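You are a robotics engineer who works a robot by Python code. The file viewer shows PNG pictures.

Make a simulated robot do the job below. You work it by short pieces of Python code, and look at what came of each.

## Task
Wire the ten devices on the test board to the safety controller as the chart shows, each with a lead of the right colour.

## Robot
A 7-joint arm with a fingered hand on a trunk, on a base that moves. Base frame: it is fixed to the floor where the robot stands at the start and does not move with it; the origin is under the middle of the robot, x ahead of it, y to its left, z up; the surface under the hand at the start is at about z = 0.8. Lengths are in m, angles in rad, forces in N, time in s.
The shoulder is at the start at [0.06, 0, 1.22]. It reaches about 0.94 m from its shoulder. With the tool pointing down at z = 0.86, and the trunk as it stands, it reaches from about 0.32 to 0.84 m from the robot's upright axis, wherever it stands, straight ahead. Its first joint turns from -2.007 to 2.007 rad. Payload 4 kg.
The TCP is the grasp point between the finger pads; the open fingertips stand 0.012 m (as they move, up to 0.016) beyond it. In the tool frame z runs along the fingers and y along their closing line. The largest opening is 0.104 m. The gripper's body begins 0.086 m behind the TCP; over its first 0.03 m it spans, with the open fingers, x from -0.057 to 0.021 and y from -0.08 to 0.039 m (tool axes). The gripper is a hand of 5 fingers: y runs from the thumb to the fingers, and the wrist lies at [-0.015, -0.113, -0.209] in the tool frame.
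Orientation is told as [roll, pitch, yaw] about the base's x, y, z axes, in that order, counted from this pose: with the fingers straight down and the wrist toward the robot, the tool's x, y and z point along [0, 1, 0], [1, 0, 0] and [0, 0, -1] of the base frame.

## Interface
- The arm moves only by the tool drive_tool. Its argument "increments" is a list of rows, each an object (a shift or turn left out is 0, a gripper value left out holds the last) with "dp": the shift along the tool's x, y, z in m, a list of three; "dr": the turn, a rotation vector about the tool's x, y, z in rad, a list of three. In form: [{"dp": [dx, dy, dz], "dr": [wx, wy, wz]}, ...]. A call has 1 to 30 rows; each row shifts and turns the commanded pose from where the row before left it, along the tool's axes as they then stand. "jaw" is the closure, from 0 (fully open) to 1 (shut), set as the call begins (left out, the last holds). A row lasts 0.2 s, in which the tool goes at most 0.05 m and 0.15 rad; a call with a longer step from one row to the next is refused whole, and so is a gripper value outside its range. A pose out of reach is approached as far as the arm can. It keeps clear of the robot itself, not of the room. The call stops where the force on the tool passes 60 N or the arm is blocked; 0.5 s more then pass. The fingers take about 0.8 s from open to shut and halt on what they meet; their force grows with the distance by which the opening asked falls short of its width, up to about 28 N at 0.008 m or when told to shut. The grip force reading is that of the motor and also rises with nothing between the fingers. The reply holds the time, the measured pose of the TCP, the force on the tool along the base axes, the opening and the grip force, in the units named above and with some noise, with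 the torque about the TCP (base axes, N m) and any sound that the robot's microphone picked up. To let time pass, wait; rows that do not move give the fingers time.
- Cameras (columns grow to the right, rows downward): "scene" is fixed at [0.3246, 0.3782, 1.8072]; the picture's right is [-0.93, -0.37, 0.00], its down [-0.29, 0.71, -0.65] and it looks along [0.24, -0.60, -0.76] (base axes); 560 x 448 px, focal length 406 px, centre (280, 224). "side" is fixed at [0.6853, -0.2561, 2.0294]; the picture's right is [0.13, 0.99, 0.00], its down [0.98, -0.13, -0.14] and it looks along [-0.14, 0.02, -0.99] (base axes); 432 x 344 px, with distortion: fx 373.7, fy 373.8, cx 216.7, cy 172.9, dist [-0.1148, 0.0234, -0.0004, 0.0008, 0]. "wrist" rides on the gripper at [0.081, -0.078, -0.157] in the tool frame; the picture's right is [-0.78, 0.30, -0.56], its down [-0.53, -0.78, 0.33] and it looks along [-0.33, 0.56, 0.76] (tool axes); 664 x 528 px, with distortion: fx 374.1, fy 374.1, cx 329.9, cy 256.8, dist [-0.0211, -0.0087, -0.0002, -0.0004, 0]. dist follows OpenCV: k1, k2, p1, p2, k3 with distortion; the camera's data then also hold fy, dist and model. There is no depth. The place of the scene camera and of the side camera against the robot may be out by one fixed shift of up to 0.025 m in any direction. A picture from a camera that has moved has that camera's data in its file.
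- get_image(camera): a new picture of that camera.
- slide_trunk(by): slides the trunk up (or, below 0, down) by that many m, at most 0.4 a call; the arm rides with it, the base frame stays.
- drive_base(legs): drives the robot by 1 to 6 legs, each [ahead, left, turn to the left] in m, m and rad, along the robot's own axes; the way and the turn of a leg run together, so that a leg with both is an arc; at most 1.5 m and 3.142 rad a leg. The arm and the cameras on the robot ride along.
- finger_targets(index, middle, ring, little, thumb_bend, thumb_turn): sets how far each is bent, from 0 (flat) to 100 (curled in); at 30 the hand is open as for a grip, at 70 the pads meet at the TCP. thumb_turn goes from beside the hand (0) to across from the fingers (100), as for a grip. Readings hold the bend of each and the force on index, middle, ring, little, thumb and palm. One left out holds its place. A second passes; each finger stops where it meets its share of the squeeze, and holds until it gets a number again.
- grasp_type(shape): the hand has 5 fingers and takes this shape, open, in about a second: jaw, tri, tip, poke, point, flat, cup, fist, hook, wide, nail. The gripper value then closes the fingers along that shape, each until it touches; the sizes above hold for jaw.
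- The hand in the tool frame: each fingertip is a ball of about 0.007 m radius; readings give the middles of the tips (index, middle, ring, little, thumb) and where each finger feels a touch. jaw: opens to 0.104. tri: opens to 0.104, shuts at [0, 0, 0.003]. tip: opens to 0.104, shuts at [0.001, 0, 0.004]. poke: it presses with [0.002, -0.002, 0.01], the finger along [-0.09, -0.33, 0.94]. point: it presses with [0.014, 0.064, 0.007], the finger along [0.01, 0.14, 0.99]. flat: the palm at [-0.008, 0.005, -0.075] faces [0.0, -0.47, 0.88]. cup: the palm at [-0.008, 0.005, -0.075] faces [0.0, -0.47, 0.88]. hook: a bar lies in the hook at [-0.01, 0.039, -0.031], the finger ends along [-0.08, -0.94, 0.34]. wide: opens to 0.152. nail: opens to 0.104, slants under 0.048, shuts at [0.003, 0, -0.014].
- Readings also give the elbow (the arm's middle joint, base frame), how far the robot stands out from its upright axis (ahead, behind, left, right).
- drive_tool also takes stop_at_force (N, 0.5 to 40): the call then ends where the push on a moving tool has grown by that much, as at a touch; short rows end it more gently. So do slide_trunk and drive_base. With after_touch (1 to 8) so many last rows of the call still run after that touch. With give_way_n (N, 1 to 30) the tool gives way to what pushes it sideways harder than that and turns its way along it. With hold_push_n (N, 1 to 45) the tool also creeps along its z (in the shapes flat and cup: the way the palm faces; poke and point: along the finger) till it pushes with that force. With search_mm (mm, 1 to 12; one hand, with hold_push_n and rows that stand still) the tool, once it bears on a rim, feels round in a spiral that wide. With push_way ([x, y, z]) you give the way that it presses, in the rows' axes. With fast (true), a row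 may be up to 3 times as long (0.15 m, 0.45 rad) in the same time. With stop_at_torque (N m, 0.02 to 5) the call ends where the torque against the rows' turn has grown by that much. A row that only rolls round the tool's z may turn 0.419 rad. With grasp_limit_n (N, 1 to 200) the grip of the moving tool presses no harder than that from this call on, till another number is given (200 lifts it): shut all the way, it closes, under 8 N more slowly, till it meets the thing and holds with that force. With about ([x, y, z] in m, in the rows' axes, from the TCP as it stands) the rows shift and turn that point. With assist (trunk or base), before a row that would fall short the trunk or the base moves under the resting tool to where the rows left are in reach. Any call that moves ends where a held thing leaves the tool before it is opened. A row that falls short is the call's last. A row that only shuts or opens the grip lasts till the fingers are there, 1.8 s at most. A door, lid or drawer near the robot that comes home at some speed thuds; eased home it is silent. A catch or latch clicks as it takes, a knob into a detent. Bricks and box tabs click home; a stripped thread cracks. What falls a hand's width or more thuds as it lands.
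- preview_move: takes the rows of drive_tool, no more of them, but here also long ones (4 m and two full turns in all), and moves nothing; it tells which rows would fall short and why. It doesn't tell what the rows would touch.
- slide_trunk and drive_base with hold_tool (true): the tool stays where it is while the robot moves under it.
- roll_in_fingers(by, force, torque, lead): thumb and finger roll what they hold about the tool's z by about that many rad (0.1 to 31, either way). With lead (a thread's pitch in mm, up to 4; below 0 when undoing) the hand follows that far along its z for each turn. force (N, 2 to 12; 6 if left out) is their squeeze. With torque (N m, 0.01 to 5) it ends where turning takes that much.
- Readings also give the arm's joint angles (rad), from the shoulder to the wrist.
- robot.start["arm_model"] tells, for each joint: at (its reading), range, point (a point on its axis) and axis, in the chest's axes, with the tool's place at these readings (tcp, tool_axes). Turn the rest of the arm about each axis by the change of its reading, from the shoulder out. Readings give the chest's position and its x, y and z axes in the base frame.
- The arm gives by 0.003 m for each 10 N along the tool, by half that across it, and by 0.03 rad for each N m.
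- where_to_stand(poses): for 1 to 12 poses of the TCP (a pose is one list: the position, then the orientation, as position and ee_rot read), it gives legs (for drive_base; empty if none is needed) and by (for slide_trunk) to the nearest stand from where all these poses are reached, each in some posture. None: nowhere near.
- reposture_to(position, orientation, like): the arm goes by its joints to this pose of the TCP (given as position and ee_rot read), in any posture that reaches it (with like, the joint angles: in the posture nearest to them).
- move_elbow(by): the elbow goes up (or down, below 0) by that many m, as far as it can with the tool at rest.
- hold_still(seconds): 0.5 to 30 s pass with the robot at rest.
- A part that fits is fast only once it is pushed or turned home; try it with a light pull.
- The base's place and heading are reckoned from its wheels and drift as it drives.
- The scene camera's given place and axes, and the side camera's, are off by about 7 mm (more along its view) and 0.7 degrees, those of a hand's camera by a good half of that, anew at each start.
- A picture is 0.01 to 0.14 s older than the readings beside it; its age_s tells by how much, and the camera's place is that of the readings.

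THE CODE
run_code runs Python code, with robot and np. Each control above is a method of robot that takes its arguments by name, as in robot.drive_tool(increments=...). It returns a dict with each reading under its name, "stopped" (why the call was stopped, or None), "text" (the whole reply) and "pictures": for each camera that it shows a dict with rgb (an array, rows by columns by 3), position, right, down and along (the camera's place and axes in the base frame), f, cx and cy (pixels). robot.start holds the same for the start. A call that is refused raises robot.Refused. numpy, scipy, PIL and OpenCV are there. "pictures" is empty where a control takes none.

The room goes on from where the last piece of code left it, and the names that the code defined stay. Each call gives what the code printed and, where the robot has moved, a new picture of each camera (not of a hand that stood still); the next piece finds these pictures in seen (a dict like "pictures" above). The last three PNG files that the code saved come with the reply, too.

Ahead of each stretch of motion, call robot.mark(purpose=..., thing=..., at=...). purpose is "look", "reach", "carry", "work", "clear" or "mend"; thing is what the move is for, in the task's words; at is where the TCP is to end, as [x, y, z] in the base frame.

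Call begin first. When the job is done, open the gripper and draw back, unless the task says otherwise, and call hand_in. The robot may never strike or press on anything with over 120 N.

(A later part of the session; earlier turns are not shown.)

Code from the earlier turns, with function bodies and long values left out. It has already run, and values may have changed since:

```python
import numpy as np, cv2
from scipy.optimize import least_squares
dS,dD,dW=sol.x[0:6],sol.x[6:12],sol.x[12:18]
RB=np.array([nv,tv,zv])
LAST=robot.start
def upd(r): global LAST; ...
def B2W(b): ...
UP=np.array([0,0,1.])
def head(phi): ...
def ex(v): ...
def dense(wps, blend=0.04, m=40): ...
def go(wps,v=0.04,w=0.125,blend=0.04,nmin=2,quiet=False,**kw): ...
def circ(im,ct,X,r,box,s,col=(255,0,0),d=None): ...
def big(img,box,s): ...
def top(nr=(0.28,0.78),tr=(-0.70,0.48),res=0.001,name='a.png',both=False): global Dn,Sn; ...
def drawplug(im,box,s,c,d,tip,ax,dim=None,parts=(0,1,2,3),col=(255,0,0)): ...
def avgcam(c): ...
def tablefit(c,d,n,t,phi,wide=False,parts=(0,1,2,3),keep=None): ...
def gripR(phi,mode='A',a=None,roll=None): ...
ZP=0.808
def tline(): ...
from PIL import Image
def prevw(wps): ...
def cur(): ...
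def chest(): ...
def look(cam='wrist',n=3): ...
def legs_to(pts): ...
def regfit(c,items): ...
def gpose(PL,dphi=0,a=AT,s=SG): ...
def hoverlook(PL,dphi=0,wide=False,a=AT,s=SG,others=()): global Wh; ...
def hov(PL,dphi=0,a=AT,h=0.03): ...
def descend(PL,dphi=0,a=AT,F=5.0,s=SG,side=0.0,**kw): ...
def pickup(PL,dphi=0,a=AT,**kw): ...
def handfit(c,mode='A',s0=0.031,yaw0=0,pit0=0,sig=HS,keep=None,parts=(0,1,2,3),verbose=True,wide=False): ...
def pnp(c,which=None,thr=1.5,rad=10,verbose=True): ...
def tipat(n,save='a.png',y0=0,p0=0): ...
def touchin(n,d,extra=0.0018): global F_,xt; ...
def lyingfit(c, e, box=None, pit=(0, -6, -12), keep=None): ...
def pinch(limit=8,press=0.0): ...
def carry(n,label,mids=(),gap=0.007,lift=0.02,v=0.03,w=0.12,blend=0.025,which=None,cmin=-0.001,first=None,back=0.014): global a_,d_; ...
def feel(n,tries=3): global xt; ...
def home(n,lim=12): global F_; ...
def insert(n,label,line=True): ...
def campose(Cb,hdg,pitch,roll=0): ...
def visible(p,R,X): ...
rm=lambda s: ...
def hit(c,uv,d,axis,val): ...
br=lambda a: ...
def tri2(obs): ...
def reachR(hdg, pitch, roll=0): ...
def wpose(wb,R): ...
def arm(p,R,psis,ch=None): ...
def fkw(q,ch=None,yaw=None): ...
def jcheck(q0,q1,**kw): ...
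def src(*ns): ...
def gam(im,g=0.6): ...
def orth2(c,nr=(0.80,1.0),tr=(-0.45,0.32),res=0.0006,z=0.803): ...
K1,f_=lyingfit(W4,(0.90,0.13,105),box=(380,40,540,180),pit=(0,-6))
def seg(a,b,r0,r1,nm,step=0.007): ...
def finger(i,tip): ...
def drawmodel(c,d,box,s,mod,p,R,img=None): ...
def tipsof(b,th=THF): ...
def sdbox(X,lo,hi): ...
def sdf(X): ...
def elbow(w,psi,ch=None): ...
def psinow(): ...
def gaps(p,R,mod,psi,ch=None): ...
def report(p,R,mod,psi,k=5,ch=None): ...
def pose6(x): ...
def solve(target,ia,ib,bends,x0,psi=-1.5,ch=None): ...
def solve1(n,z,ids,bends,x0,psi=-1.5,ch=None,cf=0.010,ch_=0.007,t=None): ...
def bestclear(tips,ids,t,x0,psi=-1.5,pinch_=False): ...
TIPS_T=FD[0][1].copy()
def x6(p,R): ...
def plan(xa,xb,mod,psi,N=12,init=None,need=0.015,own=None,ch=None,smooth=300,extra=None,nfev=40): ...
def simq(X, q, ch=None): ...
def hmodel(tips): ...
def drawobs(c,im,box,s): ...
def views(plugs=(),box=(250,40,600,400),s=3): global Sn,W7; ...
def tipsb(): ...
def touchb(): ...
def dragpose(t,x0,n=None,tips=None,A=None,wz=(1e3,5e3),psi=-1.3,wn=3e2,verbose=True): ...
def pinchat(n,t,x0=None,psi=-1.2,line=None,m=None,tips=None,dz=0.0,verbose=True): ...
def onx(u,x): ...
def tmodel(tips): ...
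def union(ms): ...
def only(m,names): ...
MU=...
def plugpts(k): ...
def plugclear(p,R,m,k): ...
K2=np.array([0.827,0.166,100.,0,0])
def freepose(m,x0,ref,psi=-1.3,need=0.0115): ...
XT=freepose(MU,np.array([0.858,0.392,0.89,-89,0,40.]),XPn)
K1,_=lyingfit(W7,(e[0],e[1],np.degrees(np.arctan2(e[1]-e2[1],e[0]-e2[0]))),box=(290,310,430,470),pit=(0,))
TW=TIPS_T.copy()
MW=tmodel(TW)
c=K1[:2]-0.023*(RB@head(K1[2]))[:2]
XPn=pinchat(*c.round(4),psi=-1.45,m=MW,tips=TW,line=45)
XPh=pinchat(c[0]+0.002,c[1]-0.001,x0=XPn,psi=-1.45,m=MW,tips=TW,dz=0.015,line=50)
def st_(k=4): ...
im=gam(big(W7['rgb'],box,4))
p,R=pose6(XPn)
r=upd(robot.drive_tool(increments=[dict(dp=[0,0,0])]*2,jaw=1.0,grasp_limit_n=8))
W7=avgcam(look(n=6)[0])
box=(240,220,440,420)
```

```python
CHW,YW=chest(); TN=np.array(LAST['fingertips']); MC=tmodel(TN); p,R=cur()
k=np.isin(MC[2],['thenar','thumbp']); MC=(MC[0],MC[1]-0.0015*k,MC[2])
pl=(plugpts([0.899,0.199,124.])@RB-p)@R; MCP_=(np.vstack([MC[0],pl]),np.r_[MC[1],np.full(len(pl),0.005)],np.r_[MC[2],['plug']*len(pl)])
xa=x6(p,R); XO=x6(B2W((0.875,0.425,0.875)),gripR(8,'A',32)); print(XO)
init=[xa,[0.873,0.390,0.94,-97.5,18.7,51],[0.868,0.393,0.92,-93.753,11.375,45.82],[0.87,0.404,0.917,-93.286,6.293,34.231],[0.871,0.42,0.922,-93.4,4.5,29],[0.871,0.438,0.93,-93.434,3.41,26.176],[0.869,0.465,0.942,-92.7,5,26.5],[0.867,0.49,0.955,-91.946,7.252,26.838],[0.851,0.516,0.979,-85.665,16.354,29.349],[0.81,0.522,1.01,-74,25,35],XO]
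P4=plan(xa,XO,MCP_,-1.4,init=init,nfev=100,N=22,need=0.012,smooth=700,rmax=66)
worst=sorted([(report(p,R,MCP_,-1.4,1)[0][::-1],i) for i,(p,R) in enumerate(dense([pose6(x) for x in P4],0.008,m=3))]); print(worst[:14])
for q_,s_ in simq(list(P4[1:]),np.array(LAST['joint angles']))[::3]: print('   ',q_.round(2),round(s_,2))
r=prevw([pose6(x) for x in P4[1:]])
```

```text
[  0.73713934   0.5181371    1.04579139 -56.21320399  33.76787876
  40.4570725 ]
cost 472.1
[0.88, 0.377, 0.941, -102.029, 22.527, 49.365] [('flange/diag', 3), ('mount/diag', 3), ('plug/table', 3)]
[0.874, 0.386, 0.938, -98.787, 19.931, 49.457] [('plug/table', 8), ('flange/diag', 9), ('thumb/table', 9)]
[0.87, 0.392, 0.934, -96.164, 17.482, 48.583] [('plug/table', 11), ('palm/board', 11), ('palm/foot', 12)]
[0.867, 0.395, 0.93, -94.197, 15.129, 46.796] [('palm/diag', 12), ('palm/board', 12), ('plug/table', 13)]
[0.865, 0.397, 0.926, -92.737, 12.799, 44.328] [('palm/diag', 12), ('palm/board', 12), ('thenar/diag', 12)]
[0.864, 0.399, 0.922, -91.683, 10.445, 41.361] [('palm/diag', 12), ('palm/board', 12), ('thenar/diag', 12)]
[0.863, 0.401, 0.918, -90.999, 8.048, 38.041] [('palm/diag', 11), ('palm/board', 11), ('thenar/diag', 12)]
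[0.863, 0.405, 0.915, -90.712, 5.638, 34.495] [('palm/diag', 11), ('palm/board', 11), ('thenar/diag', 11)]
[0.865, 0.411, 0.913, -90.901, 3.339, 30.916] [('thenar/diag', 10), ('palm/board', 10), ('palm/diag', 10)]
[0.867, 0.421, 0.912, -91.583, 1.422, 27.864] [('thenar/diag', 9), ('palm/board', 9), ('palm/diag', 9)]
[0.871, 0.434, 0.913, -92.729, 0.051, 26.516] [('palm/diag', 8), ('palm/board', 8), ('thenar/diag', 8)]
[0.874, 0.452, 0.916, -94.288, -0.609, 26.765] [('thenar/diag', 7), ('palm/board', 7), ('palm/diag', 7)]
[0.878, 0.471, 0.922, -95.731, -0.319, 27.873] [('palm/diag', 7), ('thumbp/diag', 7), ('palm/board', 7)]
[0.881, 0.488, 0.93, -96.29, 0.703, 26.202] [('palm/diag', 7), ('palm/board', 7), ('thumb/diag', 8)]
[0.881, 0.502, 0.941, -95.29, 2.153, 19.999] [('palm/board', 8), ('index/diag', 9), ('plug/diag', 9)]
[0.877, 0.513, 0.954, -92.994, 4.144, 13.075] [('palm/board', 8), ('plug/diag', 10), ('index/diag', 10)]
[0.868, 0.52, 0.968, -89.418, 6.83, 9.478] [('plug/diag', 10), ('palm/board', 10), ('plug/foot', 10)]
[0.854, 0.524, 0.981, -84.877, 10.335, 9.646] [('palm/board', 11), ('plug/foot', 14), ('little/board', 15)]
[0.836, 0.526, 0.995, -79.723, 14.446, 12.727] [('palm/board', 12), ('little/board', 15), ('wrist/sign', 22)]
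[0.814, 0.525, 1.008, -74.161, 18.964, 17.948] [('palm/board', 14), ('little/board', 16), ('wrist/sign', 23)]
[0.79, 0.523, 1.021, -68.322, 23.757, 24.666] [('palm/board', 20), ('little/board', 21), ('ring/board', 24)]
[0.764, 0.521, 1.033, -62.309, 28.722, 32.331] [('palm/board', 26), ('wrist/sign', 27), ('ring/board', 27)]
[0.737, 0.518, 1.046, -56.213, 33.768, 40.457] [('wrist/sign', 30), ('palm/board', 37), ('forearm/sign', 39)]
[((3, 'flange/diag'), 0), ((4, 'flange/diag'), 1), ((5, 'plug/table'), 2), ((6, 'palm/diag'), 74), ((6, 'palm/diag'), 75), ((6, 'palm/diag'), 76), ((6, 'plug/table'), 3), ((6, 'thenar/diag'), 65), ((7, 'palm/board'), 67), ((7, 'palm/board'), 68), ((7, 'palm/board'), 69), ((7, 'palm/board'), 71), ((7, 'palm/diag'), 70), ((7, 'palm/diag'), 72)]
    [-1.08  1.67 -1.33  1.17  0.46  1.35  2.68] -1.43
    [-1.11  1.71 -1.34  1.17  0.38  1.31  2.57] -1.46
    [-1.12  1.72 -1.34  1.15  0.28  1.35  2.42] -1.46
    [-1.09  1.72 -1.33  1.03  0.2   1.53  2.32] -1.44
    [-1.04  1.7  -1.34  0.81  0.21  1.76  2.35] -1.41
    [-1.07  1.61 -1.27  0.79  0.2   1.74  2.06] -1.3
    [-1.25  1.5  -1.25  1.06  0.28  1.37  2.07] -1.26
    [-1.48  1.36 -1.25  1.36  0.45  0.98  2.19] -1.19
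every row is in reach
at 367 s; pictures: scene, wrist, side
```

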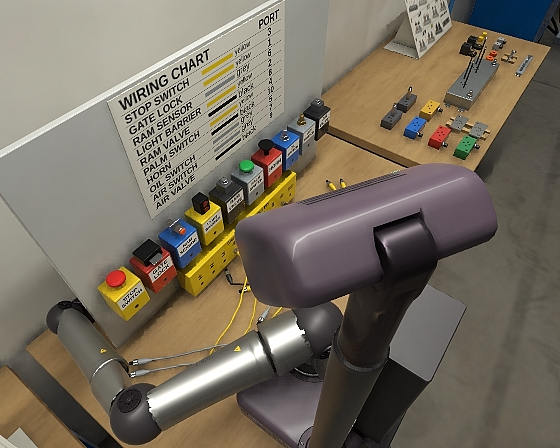

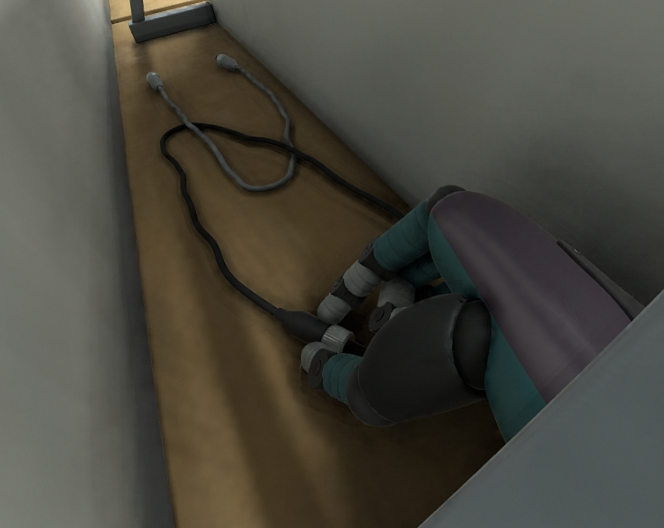

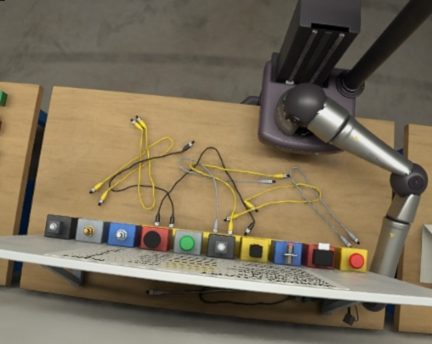

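```python
robot.mark(purpose='carry',thing='black lead from behind the board',at=[float(x) for x in pose6(XO)[0]])
r=go([pose6(x) for x in P4[1:9]],v=0.008,w=0.05,blend=0.006,stop_at_force=5); st_(); tline()
W7=avgcam(look(n=4)[0]); Image.fromarray(gam(big(W7['rgb'],(140,60,520,440),2))).save('b.png')
```

```text
rows 14 err mm [-0.5  1.7 -0.4] deg 0.32
TCP(board) [0.9136 0.193  0.8338] {'t': 369.9, 'stopped': None, 'ft_force': [-0.1, 0.5, -0.7], 'finger_gap': 0.0134, 'grip_force': 3.5, 'joint angles': [-1.114, 1.721, -1.326, 1.121, 0.241, 1.4, 2.386]}
x [0.864, 0.413, 0.912, -90.799, 3.211, 31.201] psi -1.43 chest z 1.064 [('thenar/foot', 8), ('thenar/diag', 9), ('thumbp/foot', 9), ('palm/board', 9)] F [-0.2  0.5 -0.7] ff [2.0, 0.0, 0.0, 0.0, 2.1, 0.1]
   idx [  3.2 -10.8  -3.1] thb [ 2.  14.8 -1.3] touch [ 3.  -5.6 -3.7] [ 0.4  7.9 -3.2]
at 370 s; pictures: scene, wrist, side, b.png
```

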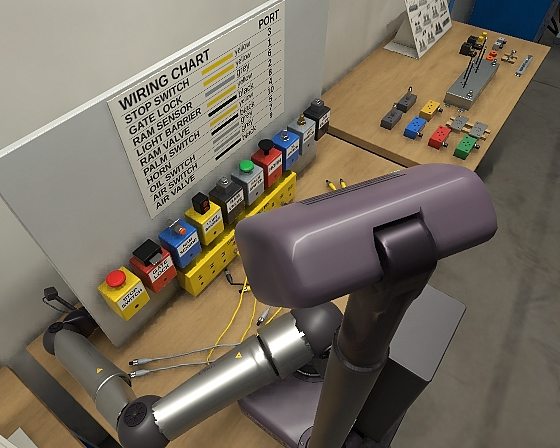

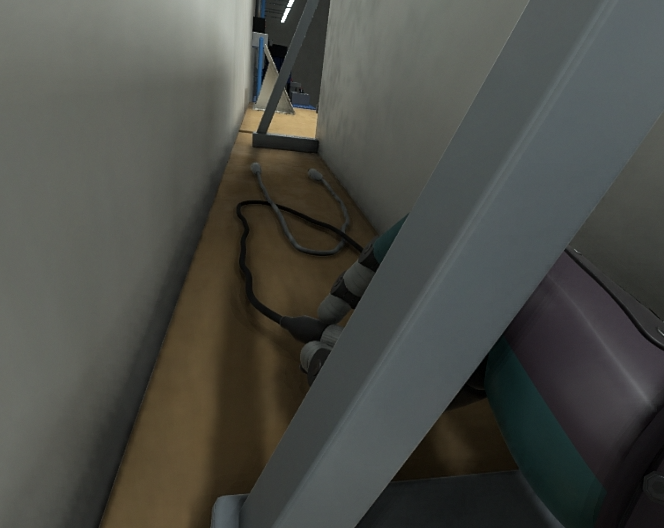

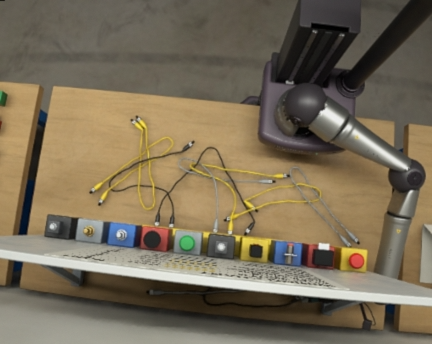

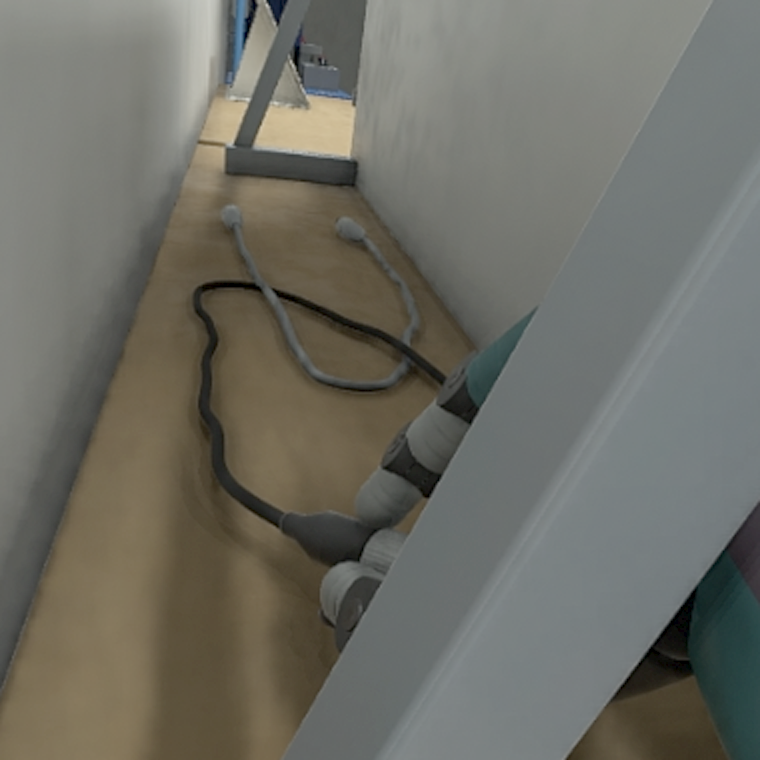

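```python
r=go([pose6(x) for x in P4[9:]],v=0.01,w=0.06,blend=0.006,stop_at_force=5); st_(); tline()
W7=avgcam(look(n=4)[0]); Image.fromarray(gam(big(W7['rgb'],(230,0,600,420),2))).save('b.png'); top(nr=(0.66,1.02),tr=(-0.45,0.52),res=0.0008,name='a.png')
```

```text
rows 30 err mm [  36.8 -228.6  -38.9] deg 45.2
TCP(board) [0.9118 0.1964 0.8361] {'t': 371.0, 'stopped': 'stopped in row 3: the held thing left the tool; the commanded pose is now the measured one', 'ft_force': [0.2, -0.1, 0.3], 'finger_gap': 0.0022, 'grip_force': 0.1, 'joint angles': [-1.108, 1.717, -1.323, 1.103, 0.225, 1.426, 2.361]}
x [0.865, 0.417, 0.913, -91.032, 2.355, 29.437] psi -1.43 chest z 1.064 [('thenar/diag', 8), ('palm/board', 9), ('thenar/foot', 9), ('palm/diag', 10)] F [ 0.2 -0.   0.3] ff [0.0, 0.1, 0.0, 0.0, 0.0, 0.1]
at 371 s; pictures: scene, wrist, side, b.png, a.png
```

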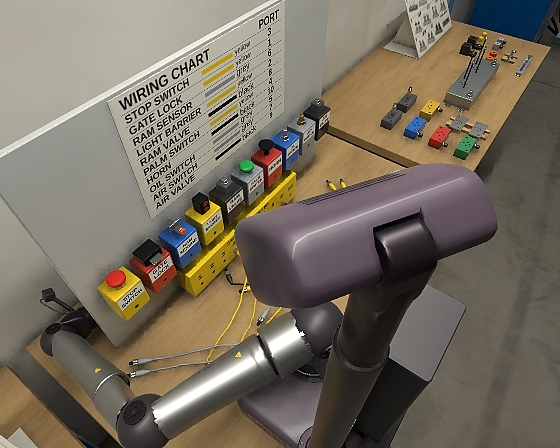

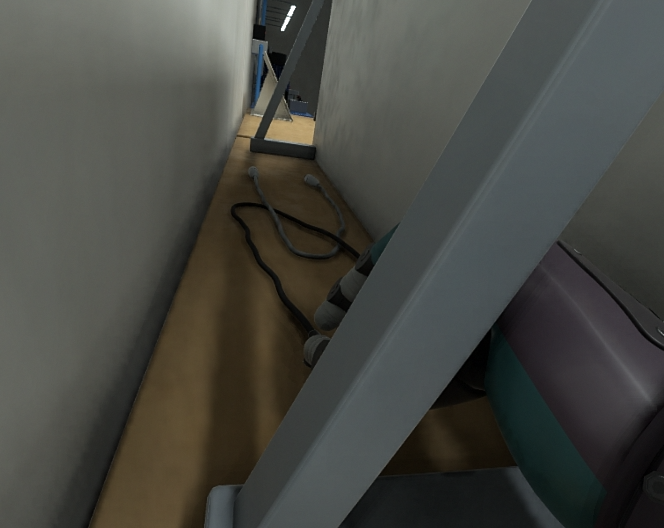

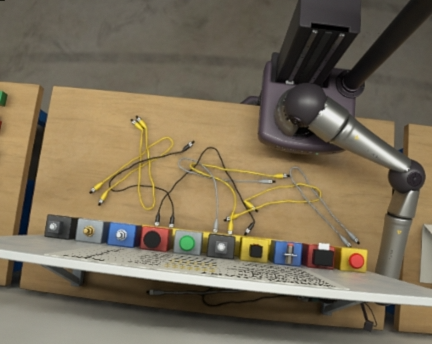

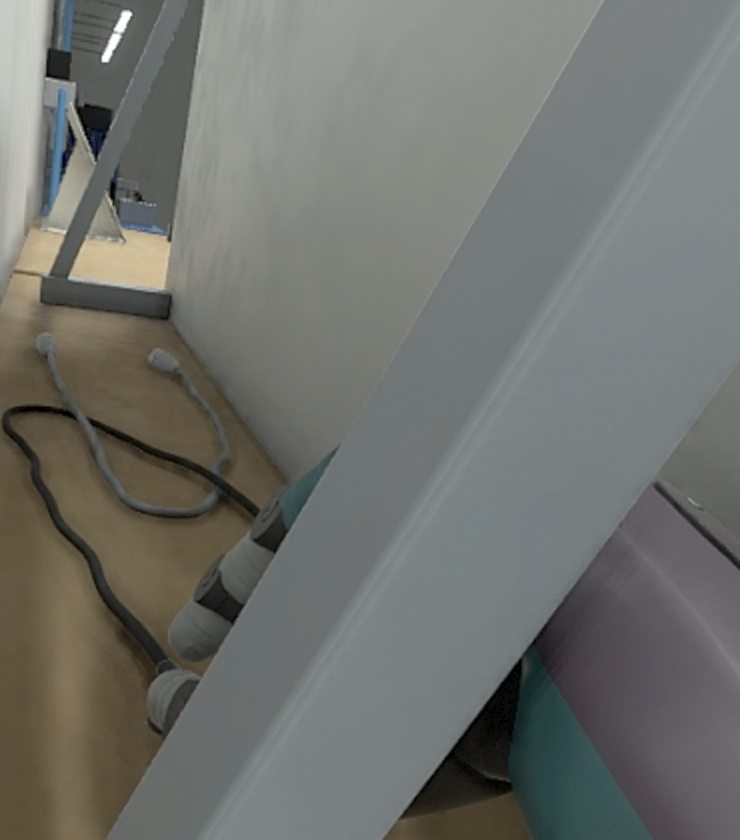

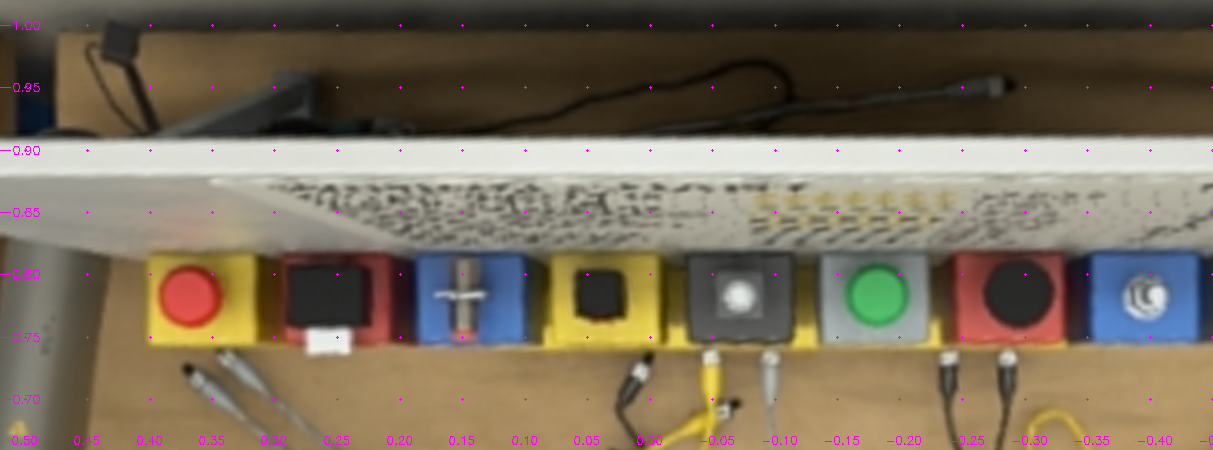

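```python
robot.mark(purpose='mend',thing='black lead behind the board',at=[float(x) for x in B2W((0.91,0.185,0.811))])
XH2=pinchat(0.916,0.178,x0=XT,psi=-1.45,m=MW,tips=TW,dz=0.028,line=52)
wp=[pose6(P4[6]),pose6(XH2)]
for p,R in dense([cur()]+wp,0.006,m=2): print((RB@p).round(4),report(p,R,MW,-1.45,3))
```

```text
(0.916, 0.178) [0.879, 0.395, 0.935, -101.856, 17.221, 60.24] at [0.916 0.178 0.837] dz -3 line 44 [('cam/diag', 9), ('neck/diag', 9), ('palm/foot', 10), ('flange/diag', 11)]
[0.9118 0.1964 0.8361] [('thumbp/foot', 6), ('thenar/foot', 6), ('thenar/diag', 7)]
[0.9148 0.193  0.8332] [('thenar/foot', 6), ('thenar/diag', 7), ('thumbp/foot', 7)]
[0.9179 0.1895 0.8302] [('thenar/foot', 8), ('thenar/diag', 8), ('thumbp/foot', 9)]
[0.9191 0.1879 0.8292] [('thenar/foot', 9), ('thenar/diag', 9), ('thumbp/foot', 10)]
[0.9192 0.187  0.8294] [('thenar/diag', 9), ('thenar/foot', 10), ('thumbp/diag', 10)]
[0.9166 0.1835 0.8341] [('palm/board', 10), ('thenar/diag', 11), ('palm/diag', 12)]
[0.914  0.1801 0.8387] [('cam/diag', 9), ('neck/diag', 9), ('palm/foot', 10)]
at 371 s; pictures: none, as the robot has not moved
```

```python
r=go(wp,v=0.006,w=0.06,blend=0.008,stop_at_force=5,jaw=0.7); st_(); print(tipsb()[[0,4]])
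W7=avgcam(look(n=6)[0]); box=(240,220,440,420); Image.fromarray(gam(big(W7['rgb'],box,4))).save('b.png')
```

```text
rows 13 err mm [-0.7  0.6  0.6] deg 0.49
TCP(board) [0.9133 0.1807 0.8393] {'t': 373.9, 'stopped': None, 'ft_force': [-0.3, 0.2, -0.5], 'finger_gap': 0.031, 'grip_force': 0.0, 'joint angles': [-1.084, 1.707, -1.381, 1.133, 0.44, 1.431, 2.878]}
x [0.878, 0.396, 0.935, -101.682, 17.009, 59.88] psi -1.48 chest z 1.064 [('cam/diag', 10), ('neck/diag', 10), ('palm/board', 11), ('palm/foot', 11)] F [-0.3  0.1 -0.5] ff [0.0, 0.0, 0.0, 0.0, 0.1, 0.1]
[[0.8987 0.1625 0.8385]
 [0.9329 0.1951 0.8355]]
at 374 s; pictures: scene, wrist, side, b.png
```

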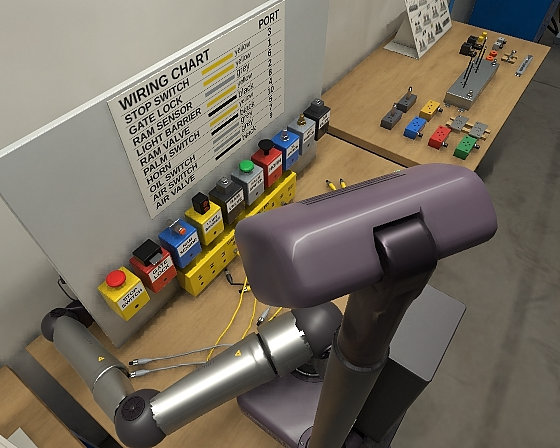

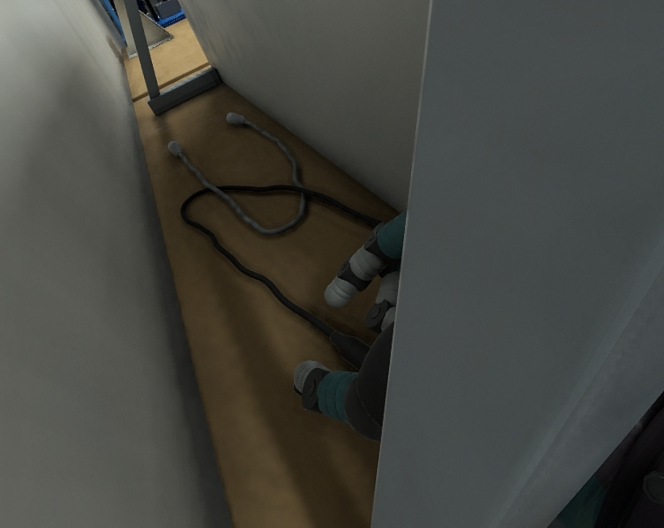

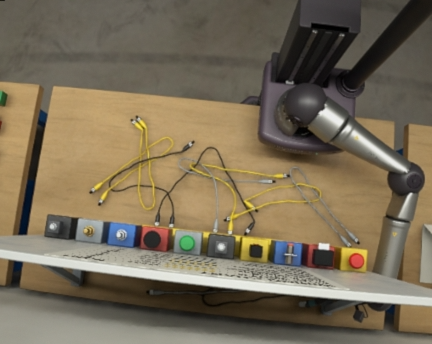

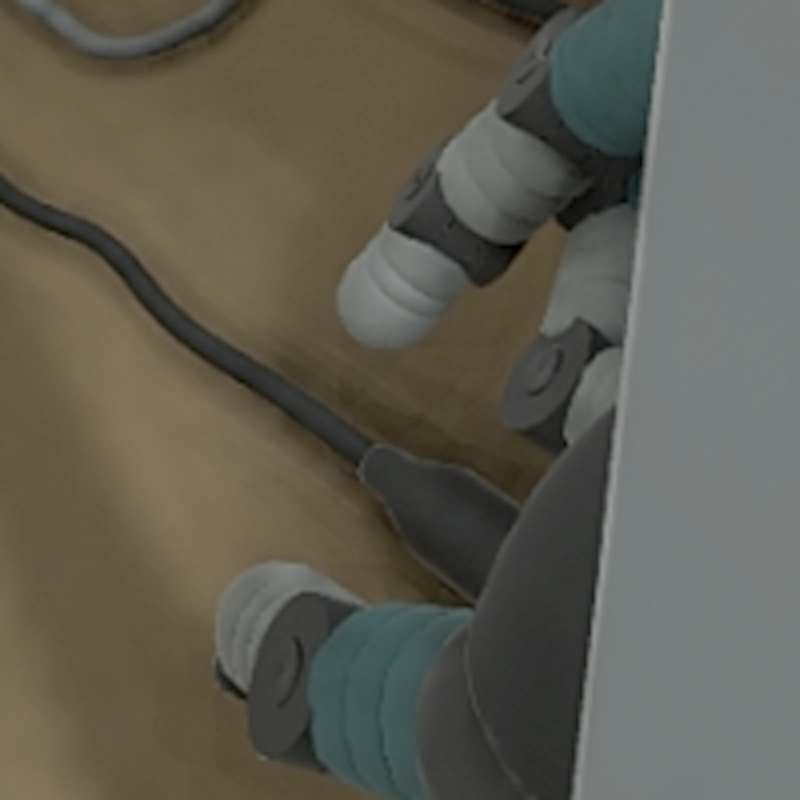

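```python
CHW,YW=chest()
e=hit(W7,(333,335),dW,2,ZP); e2=hit(W7,(363,358),dW,2,ZP); print(e,e2)
ph=np.degrees(np.arctan2(e2[1]-e[1],e2[0]-e[0])); tp=e[:2]+0.056*(RB@head(ph))[:2]
K1,sc=tablefit(W7,dW,tp[0],tp[1],ph,wide=True,parts=(2,3),keep=lambda u:(u[:,0]+0.5*(u[:,1]-346))<366); print(K1,sc); K1=np.r_[K1,0,0]
box=(300,300,420,420); im=gam(big(W7['rgb'],box,6)); drawplug(im,box,6,W7,dW,*f_(K1)[:2]); Image.fromarray(im).save('a.png')
def pinch2(n,t,x0,wa=0.0,wl=0.0,line=20,dzt=0.0005,psi=-1.45,need=0.012):
    m=MW; own=np.isin(m[2],['index_tip','thumb'])
    def res(x):
        p,R=pose6(x); a=(p+TW[[4,0]]@R.T)@RB.T; G,nm=gaps(p,R,m,psi); G[0,:len(own)][own]=1; G[0]+=0.008; d=a[0]-a[1]
        return np.r_[(a.mean(0)-[n,t,0.8095])*5e3,(d[2]-dzt)*6e3,(np.degrees(np.arctan2(d[1],d[0]))-line)*wl,np.degrees(np.arcsin(R[2,0]))*wa,np.maximum(0,need-G).max(1)**1.5*1e4]
    s=least_squares(res,x0,x_scale=[.01,.01,.01,3,3,5]); p,R=pose6(s.x); a=(p+TW[[4,0]]@R.T)@RB.T; d=a[0]-a[1]
    print(np.round([n,t],3),s.x.round(3).tolist(),'dz %.1f'%(d[2]*1e3),'line %.0f tilt %.0f'%(np.degrees(np.arctan2(d[1],d[0])),np.degrees(np.arcsin(R[2,0]))),[r_ for r_ in report(p,R,m,psi,8) if r_[0] not in('thumb/table','index_tip/table')][:4]); return s.x
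for s_ in (0.017,0.027):
    c=K1[:2]-s_*(RB@head(K1[2]))[:2]
    for wa,wl in ((0,0),(0.2,0),(0,0.25)): pinch2(*c,XPn,wa,wl)
for c in ((0.915,0.2),(0.915,0.215),(0.925,0.215)):
    for wa,wl in ((0,0),(0.2,0),(0,0.25)): pinch2(*c,XPn,wa,wl)
```

```text
[0.911 0.159 0.808] [0.904 0.184 0.808]
[  0.89682045   0.20820863 107.11665804] 0.37547588935029536
[0.902 0.192] [0.889, 0.38, 0.961, -108.299, 28.56, 47.947] dz 0.0 line 43 tilt 40 [('mount/diag', 2), ('flange/diag', 2), ('palm/board', 4), ('neck/diag', 5)]
[0.902 0.192] [0.889, 0.38, 0.961, -108.308, 28.549, 47.871] dz -0.0 line 43 tilt 40 [('flange/diag', 2), ('mount/diag', 2), ('palm/board', 4), ('neck/diag', 5)]
[0.902 0.192] [0.89, 0.381, 0.96, -108.692, 28.464, 48.489] dz 0.1 line 42 tilt 41 [('flange/diag', 3), ('mount/diag', 3), ('palm/board', 4), ('palm/foot', 5)]
[0.905 0.182] [0.889, 0.379, 0.949, -107.766, 26.157, 51.88] dz -0.3 line 42 tilt 44 [('mount/diag', 1), ('flange/diag', 1), ('palm/foot', 4), ('neck/diag', 5)]
[0.905 0.182] [0.889, 0.379, 0.95, -107.534, 26.193, 51.711] dz -0.3 line 42 tilt 44 [('mount/diag', 1), ('flange/diag', 1), ('palm/foot', 4), ('neck/diag', 5)]
[0.905 0.182] [0.889, 0.38, 0.948, -107.454, 25.542, 51.58] dz -0.8 line 42 tilt 44 [('mount/diag', 2), ('flange/diag', 2), ('palm/foot', 3), ('neck/diag', 6)]
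[0.915 0.2  ] [0.874, 0.38, 0.965, -99.849, 29.571, 47.148] dz 0.4 line 52 tilt 39 [('thenar/diag', 6), ('flange/diag', 6), ('thumbp/diag', 7), ('mount/diag', 7)]
[0.915 0.2  ] [0.871, 0.38, 0.964, -98.777, 29.407, 47.33] dz 0.4 line 53 tilt 39 [('mount/diag', 6), ('thenar/diag', 6), ('palm/board', 7), ('thumbp/diag', 7)]
[0.915 0.2  ] [0.876, 0.381, 0.965, -100.587, 29.634, 47.417] dz 0.5 line 51 tilt 39 [('flange/diag', 6), ('thenar/diag', 6), ('thumbp/diag', 7), ('neck/diag', 7)]
[0.915 0.215] [0.855, 0.375, 0.98, -91.845, 32.637, 40.654] dz 0.6 line 63 tilt 33 [('thumbp/foot', 3), ('thenar/diag', 4), ('palm/board', 4), ('forearm/board', 4)]
[0.915 0.215] [0.856, 0.375, 0.981, -92.111, 32.677, 40.445] dz 0.6 line 63 tilt 32 [('thumbp/foot', 3), ('thenar/diag', 3), ('palm/board', 4), ('forearm/board', 4)]
[0.915 0.215] [0.856, 0.375, 0.981, -92.085, 32.749, 40.679] dz 0.7 line 63 tilt 33 [('thumbp/foot', 3), ('thenar/diag', 4), ('palm/board', 4), ('forearm/board', 4)]
[0.925 0.215] [0.85, 0.377, 0.972, -87.868, 31.016, 44.466] dz 0.6 line 65 tilt 36 [('thenar/diag', -1), ('thumbp/diag', 0), ('thumbp/foot', 2), ('wrist/board', 5)]
[0.925 0.215] [0.85, 0.377, 0.972, -87.979, 30.983, 44.308] dz 0.5 line 65 tilt 36 [('thenar/diag', -1), ('thumbp/diag', 0), ('thumbp/foot', 2), ('wrist/board', 5)]
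[0.925 0.215] [0.85, 0.377, 0.972, -88.117, 31.093, 44.684] dz 0.7 line 65 tilt 36 [('thenar/diag', -1), ('thumbp/diag', 0), ('thumbp/foot', 2), ('flange/board', 5)]
at 374 s; pictures: a.png
```

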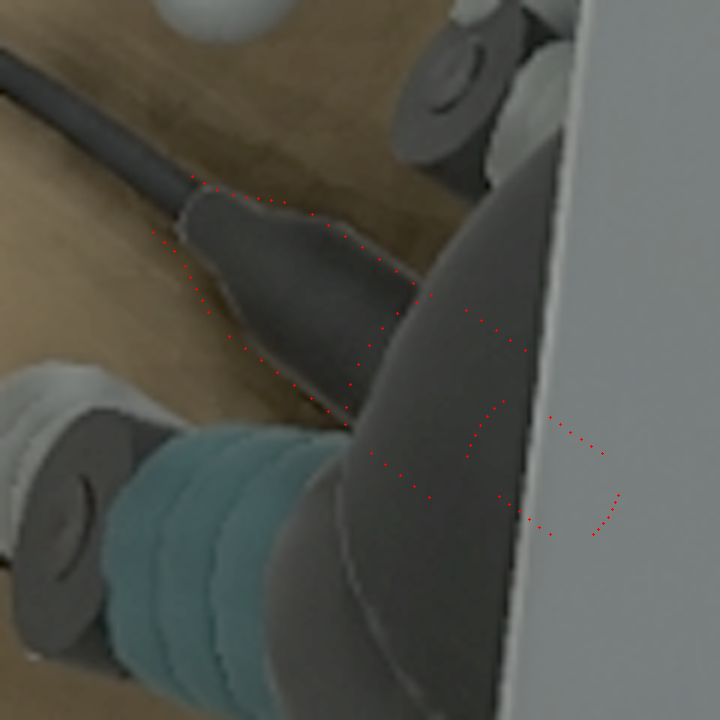

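```python
K1=np.array([0.8955,0.213,106.,0,0])
def wide(h):
    T=TIPS_T.copy(); T[0,1]=h; T[4,1]=-h-0.0005; m=tmodel(T); k=np.isin(m[2],['thenar','thumbp']); return T,(m[0],m[1]-0.0015*k,m[2])
for h,c in ((0.0235,(0.907,0.190)),(0.027,(0.909,0.193)),(0.030,(0.911,0.195)),(0.0335,(0.9135,0.197))):
    TW,MW=wide(h); x=pinch2(*c,XPn,dzt=0.0005); p,R=pose6(x); a=RB@(p+R@TW[0]); d=a[:2]-K1[:2]; hd_=(RB@head(K1[2]))[:2]
    print('    h',h,'index s %.1f lateral %.1f'%(-d@hd_*1e3,np.cross(hd_,d)*1e3),'plug %.0f'%(plugclear(p,R,MW,K1).min()*1e3))
```

```text
[0.907 0.19 ] [0.885, 0.381, 0.955, -105.479, 27.283, 49.724] dz -0.4 line 45 tilt 42 [('mount/diag', 4), ('flange/diag', 4), ('palm/foot', 5), ('palm/board', 6)]
    h 0.0235 index s 36.8 lateral 15.7 plug 1
[0.909 0.193] [0.882, 0.382, 0.958, -104.152, 28.05, 49.13] dz -0.1 line 46 tilt 41 [('mount/diag', 5), ('flange/diag', 5), ('palm/foot', 6), ('palm/board', 6)]
    h 0.027 index s 36.7 lateral 15.8 plug 1
[0.911 0.195] [0.88, 0.382, 0.96, -103.073, 28.489, 48.972] dz 0.1 line 47 tilt 41 [('flange/diag', 6), ('mount/diag', 6), ('palm/foot', 6), ('palm/board', 7)]
    h 0.03 index s 37.3 lateral 15.8 plug 1
[0.914 0.197] [0.876, 0.379, 0.963, -100.994, 29.377, 47.939] dz 0.5 line 50 tilt 40 [('thenar/diag', 5), ('flange/diag', 5), ('mount/diag', 5), ('thumbp/diag', 6)]
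    h 0.0335 index s 39.3 lateral 15.2 plug 1
at 374 s; pictures: none, as the robot has not moved
```

```python
TW,MW=wide(0.030); XPn=pinch2(0.910,0.197,XPn,dzt=0.0012)
XPh=pinchat(0.911,0.193,x0=XPn,psi=-1.45,m=MW,tips=TW,dz=0.016,line=46)
wp=[pose6(XPh),(pose6(XPn)[0]-UP*0.003,pose6(XPn)[1])]
for p,R in dense([cur()]+wp,0.006,m=2): print((RB@p).round(4),report(p,R,MW,-1.45,4),'K1 %.0f'%(plugclear(p,R,MW,K1).min()*1e3))
```

```text
[0.91  0.197] [0.881, 0.381, 0.963, -103.71, 29.57, 48.651] dz 1.0 line 47 tilt 40 [('flange/diag', 5), ('mount/diag', 5), ('palm/foot', 6), ('palm/board', 7)]
(0.911, 0.193) [0.884, 0.389, 0.962, -104.632, 25.947, 52.734] at [0.911 0.193 0.824] dz -0 line 44 [('neck/diag', 6), ('thenar/diag', 6), ('flange/diag', 7), ('thumbp/diag', 7)]
[0.9133 0.1807 0.8393] [('cam/diag', 10), ('neck/diag', 10), ('palm/board', 11), ('palm/foot', 11)] K1 20
[0.9117 0.1862 0.8345] [('neck/diag', 9), ('cam/diag', 10), ('palm/board', 10), ('thenar/diag', 10)] K1 16
[0.9101 0.1916 0.8296] [('neck/diag', 7), ('thenar/diag', 8), ('flange/diag', 8), ('thumbp/diag', 9)] K1 12
[0.9093 0.194  0.8263] [('thenar/diag', 6), ('neck/diag', 7), ('flange/diag', 7), ('thumbp/diag', 7)] K1 9
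[0.9089 0.1957 0.8213] [('thenar/diag', 6), ('flange/diag', 7), ('neck/diag', 7), ('thumbp/diag', 7)] K1 6
[0.9086 0.1971 0.8154] [('index_tip/table', 5), ('thumb/table', 6), ('palm/foot', 6), ('flange/diag', 6)] K1 3
[0.9083 0.1984 0.8095] [('index_tip/table', -1), ('thumb/table', 0), ('palm/foot', 3), ('mount/diag', 4)] K1 2
at 374 s; pictures: none, as the robot has not moved
```

```python
r=go(wp,v=0.005,w=0.04,blend=0.006,stop_at_force=5,jaw=0.555); st_(6); print(r['finger_gap'],tipsb()[[0,4]],touchb())
W7=avgcam(look(n=6)[0]); box=(240,220,440,420); Image.fromarray(gam(big(W7['rgb'],box,4))).save('b.png')
```

```text
rows 11 err mm [ 0.5 -0.5  1.9] deg 0.66
TCP(board) [0.9088 0.1979 0.8114] {'t': 376.5, 'stopped': None, 'ft_force': [-0.3, 0.6, 3.6], 'finger_gap': 0.0457, 'grip_force': 0.2, 'joint angles': [-1.056, 1.587, -1.276, 1.175, 0.531, 1.367, 2.728]}
x [0.882, 0.381, 0.961, -104.057, 29.399, 49.047] psi -1.34 chest z 1.064 [('index_tip/table', 1), ('thumb/table', 3), ('palm/foot', 4), ('flange/diag', 5), ('thenar/diag', 5), ('mount/diag', 5)] F [-0.4  0.5  3.6] ff [2.3, 0.0, 0.1, 0.1, 1.0, 0.0]
0.0457 [[0.89   0.1745 0.8077]
 [0.9329 0.218  0.8098]] [[0.8891, 0.1727, 0.8], None, None, None, [0.9346, 0.2187, 0.7992]]
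at 377 s; pictures: scene, wrist, side, b.png
```

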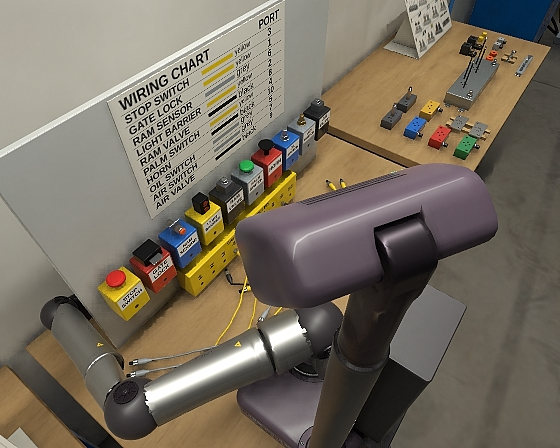

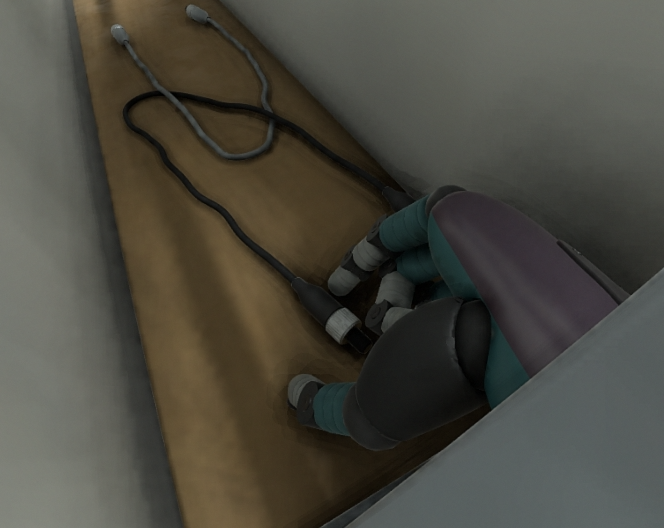

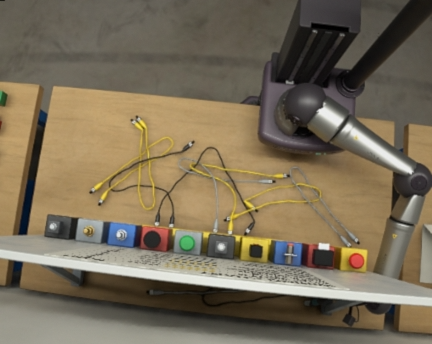

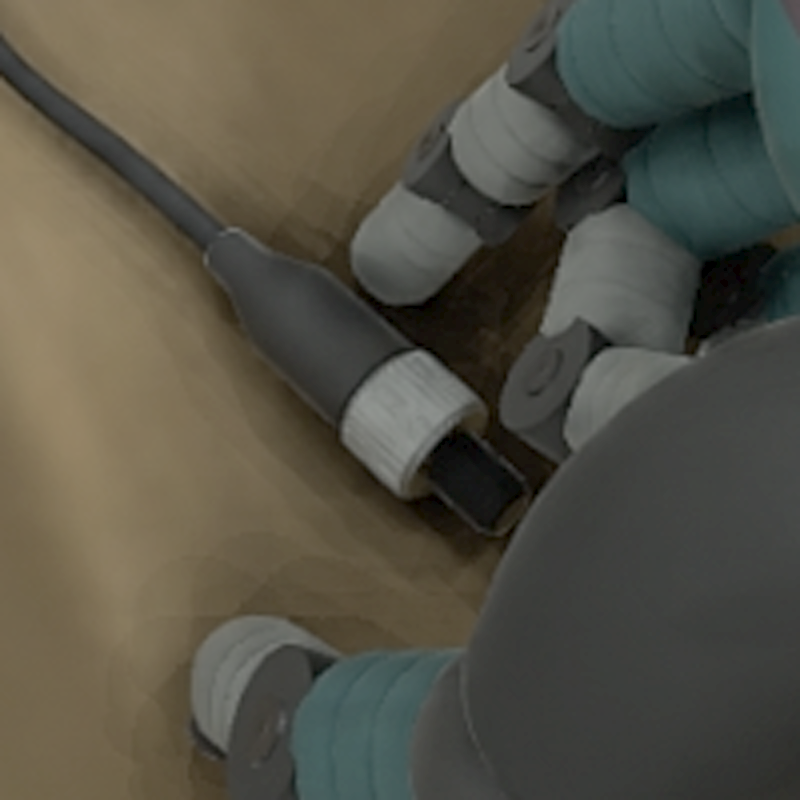

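```python
r=upd(robot.drive_tool(increments=[dict(dp=[0,0,0])]*2,jaw=1.0,grasp_limit_n=8)); print('gap',r['finger_gap'],'grip',r['grip_force'],r.get('mean force'),r['t']); st_(); print(tipsb()[[0,4]],touchb()); tline()
W7=avgcam(look(n=6)[0]); box=(240,220,440,420); im=gam(big(W7['rgb'],box,4))
kp=lambda u:(np.linalg.norm(u-[332,310],axis=1)>15)&(np.linalg.norm(u-[320,358],axis=1)>20)&(u[:,0]<362)
best=max([tablefit(W7,dW,*(np.array([0.912,0.197])+s_*(RB@head(ph))[:2]),ph,wide=True,keep=kp) for ph in (110,125) for s_ in (0.026,0.033)],key=lambda o:o[1]); print(best)
drawplug(im,box,4,W7,dW,*f_(np.r_[best[0],0,0])[:2]); Image.fromarray(im).save('b.png')
```

```text
gap 0.0159 grip 0.0 [-1.02, -0.55, 4.94] 377.8
x [0.881, 0.381, 0.962, -103.894, 29.535, 48.91] psi -1.33 chest z 1.064 [('index_tip/table', 2), ('thumb/table', 3), ('flange/diag', 5), ('palm/foot', 5)] F [-1.   0.3  5.9] ff [3.5, 0.0, 0.0, 0.0, 3.0, 0.0]
[[0.8998 0.1844 0.8091]
 [0.9235 0.2091 0.8103]] [[0.9013, 0.184, 0.8007], None, None, None, [0.9252, 0.2087, 0.8012]]
   idx [  2.8 -15.9  -2.8] thb [ 2.8 18.4 -1.9] touch [  3.  -15.2 -11.4] [  3.1  19.2 -11.1]
(array([  0.90443081,   0.21608401, 109.01088802]), np.float64(0.44584061519322904))
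at 378 s; pictures: scene, wrist, side, b.png
```

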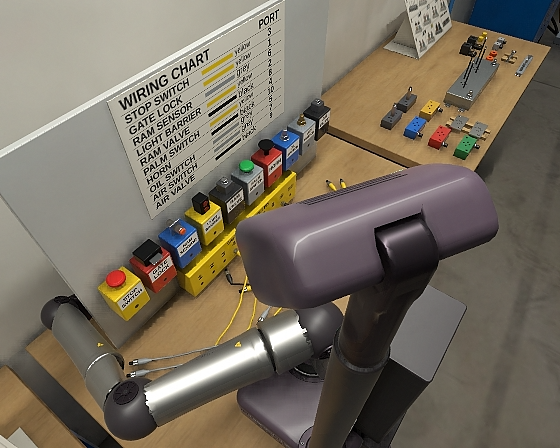

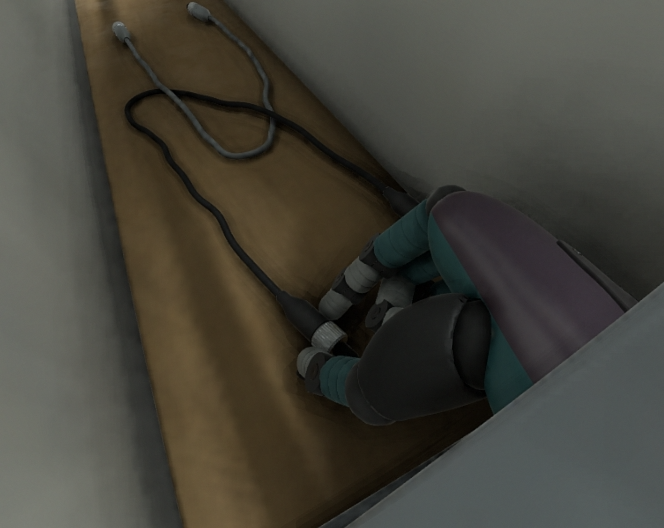

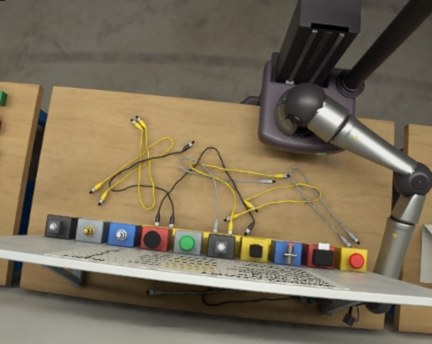

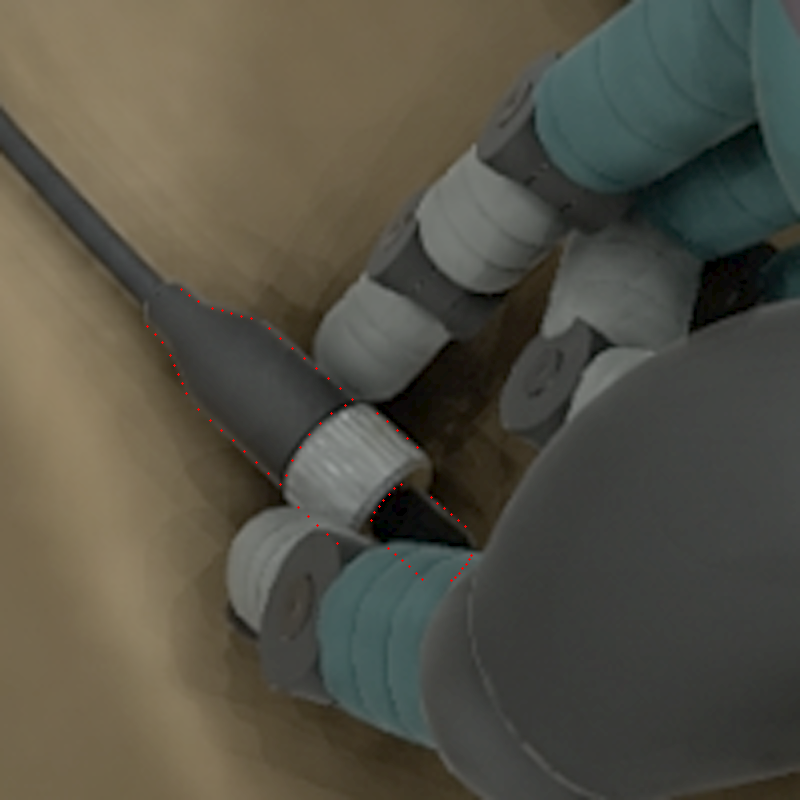

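```python
r=upd(robot.drive_tool(increments=[dict(dp=[0,0,0])]*3)); print('gap',r['finger_gap'],'grip',r['grip_force'],r.get('mean force'),r['t']); st_(); print(tipsb()[[0,4]],touchb()); tline()
def pinchview(c0,phs=(110,125),ss=(0.022,0.03)):
    global W7
    W7=avgcam(look(n=6)[0]); box=(240,220,440,420); im=gam(big(W7['rgb'],box,4))
    best=max([tablefit(W7,dW,*(np.array(c0)+s_*(RB@head(ph))[:2]),ph,wide=True,keep=kp) for ph in phs for s_ in ss],key=lambda o:o[1]); k=best[0]; print(best)
    T=tipsb(); hd_=(RB@head(k[2]))[:2]; d=T[4]-T[0]
    print('s index/thumb',[round(-(T[i,:2]-k[:2])@hd_*1e3,1) for i in (0,4)],'skew %.0f'%(np.degrees(np.arctan2(d[1],d[0]))+90-k[2]))
    drawplug(im,box,4,W7,dW,*f_(np.r_[k,0,0])[:2]); Image.fromarray(im).save('b.png'); return np.r_[k,0,0]
K1=pinchview((0.912,0.197))
```

```text
gap 0.0134 grip 8.3 [-0.45, 0.22, 4.34] 379.1
x [0.88, 0.38, 0.962, -103.654, 29.849, 48.814] psi -1.33 chest z 1.064 [('index_tip/table', 1), ('thumb/table', 2), ('mount/diag', 4), ('palm/foot', 4)] F [-0.4 -0.   4. ] ff [7.9, 0.0, 0.0, 0.0, 9.2, 0.1]
[[0.9034 0.1882 0.8077]
 [0.9205 0.2066 0.8095]] [[0.9058, 0.1899, 0.8069], None, None, None, [0.9174, 0.2048, 0.8068]]
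   idx [  3.  -10.8  -3.1] thb [ 2.8 14.4 -1.5] touch [ 3.4 -7.9 -4. ] [ 1.4 10.9 -4.1]
(array([  0.89973607,   0.21298638, 125.16357343]), np.float64(0.5350627652194351))
s index/thumb [np.float64(22.4), np.float64(17.2)] skew 12
at 379 s; pictures: scene, wrist, side, b.png
```

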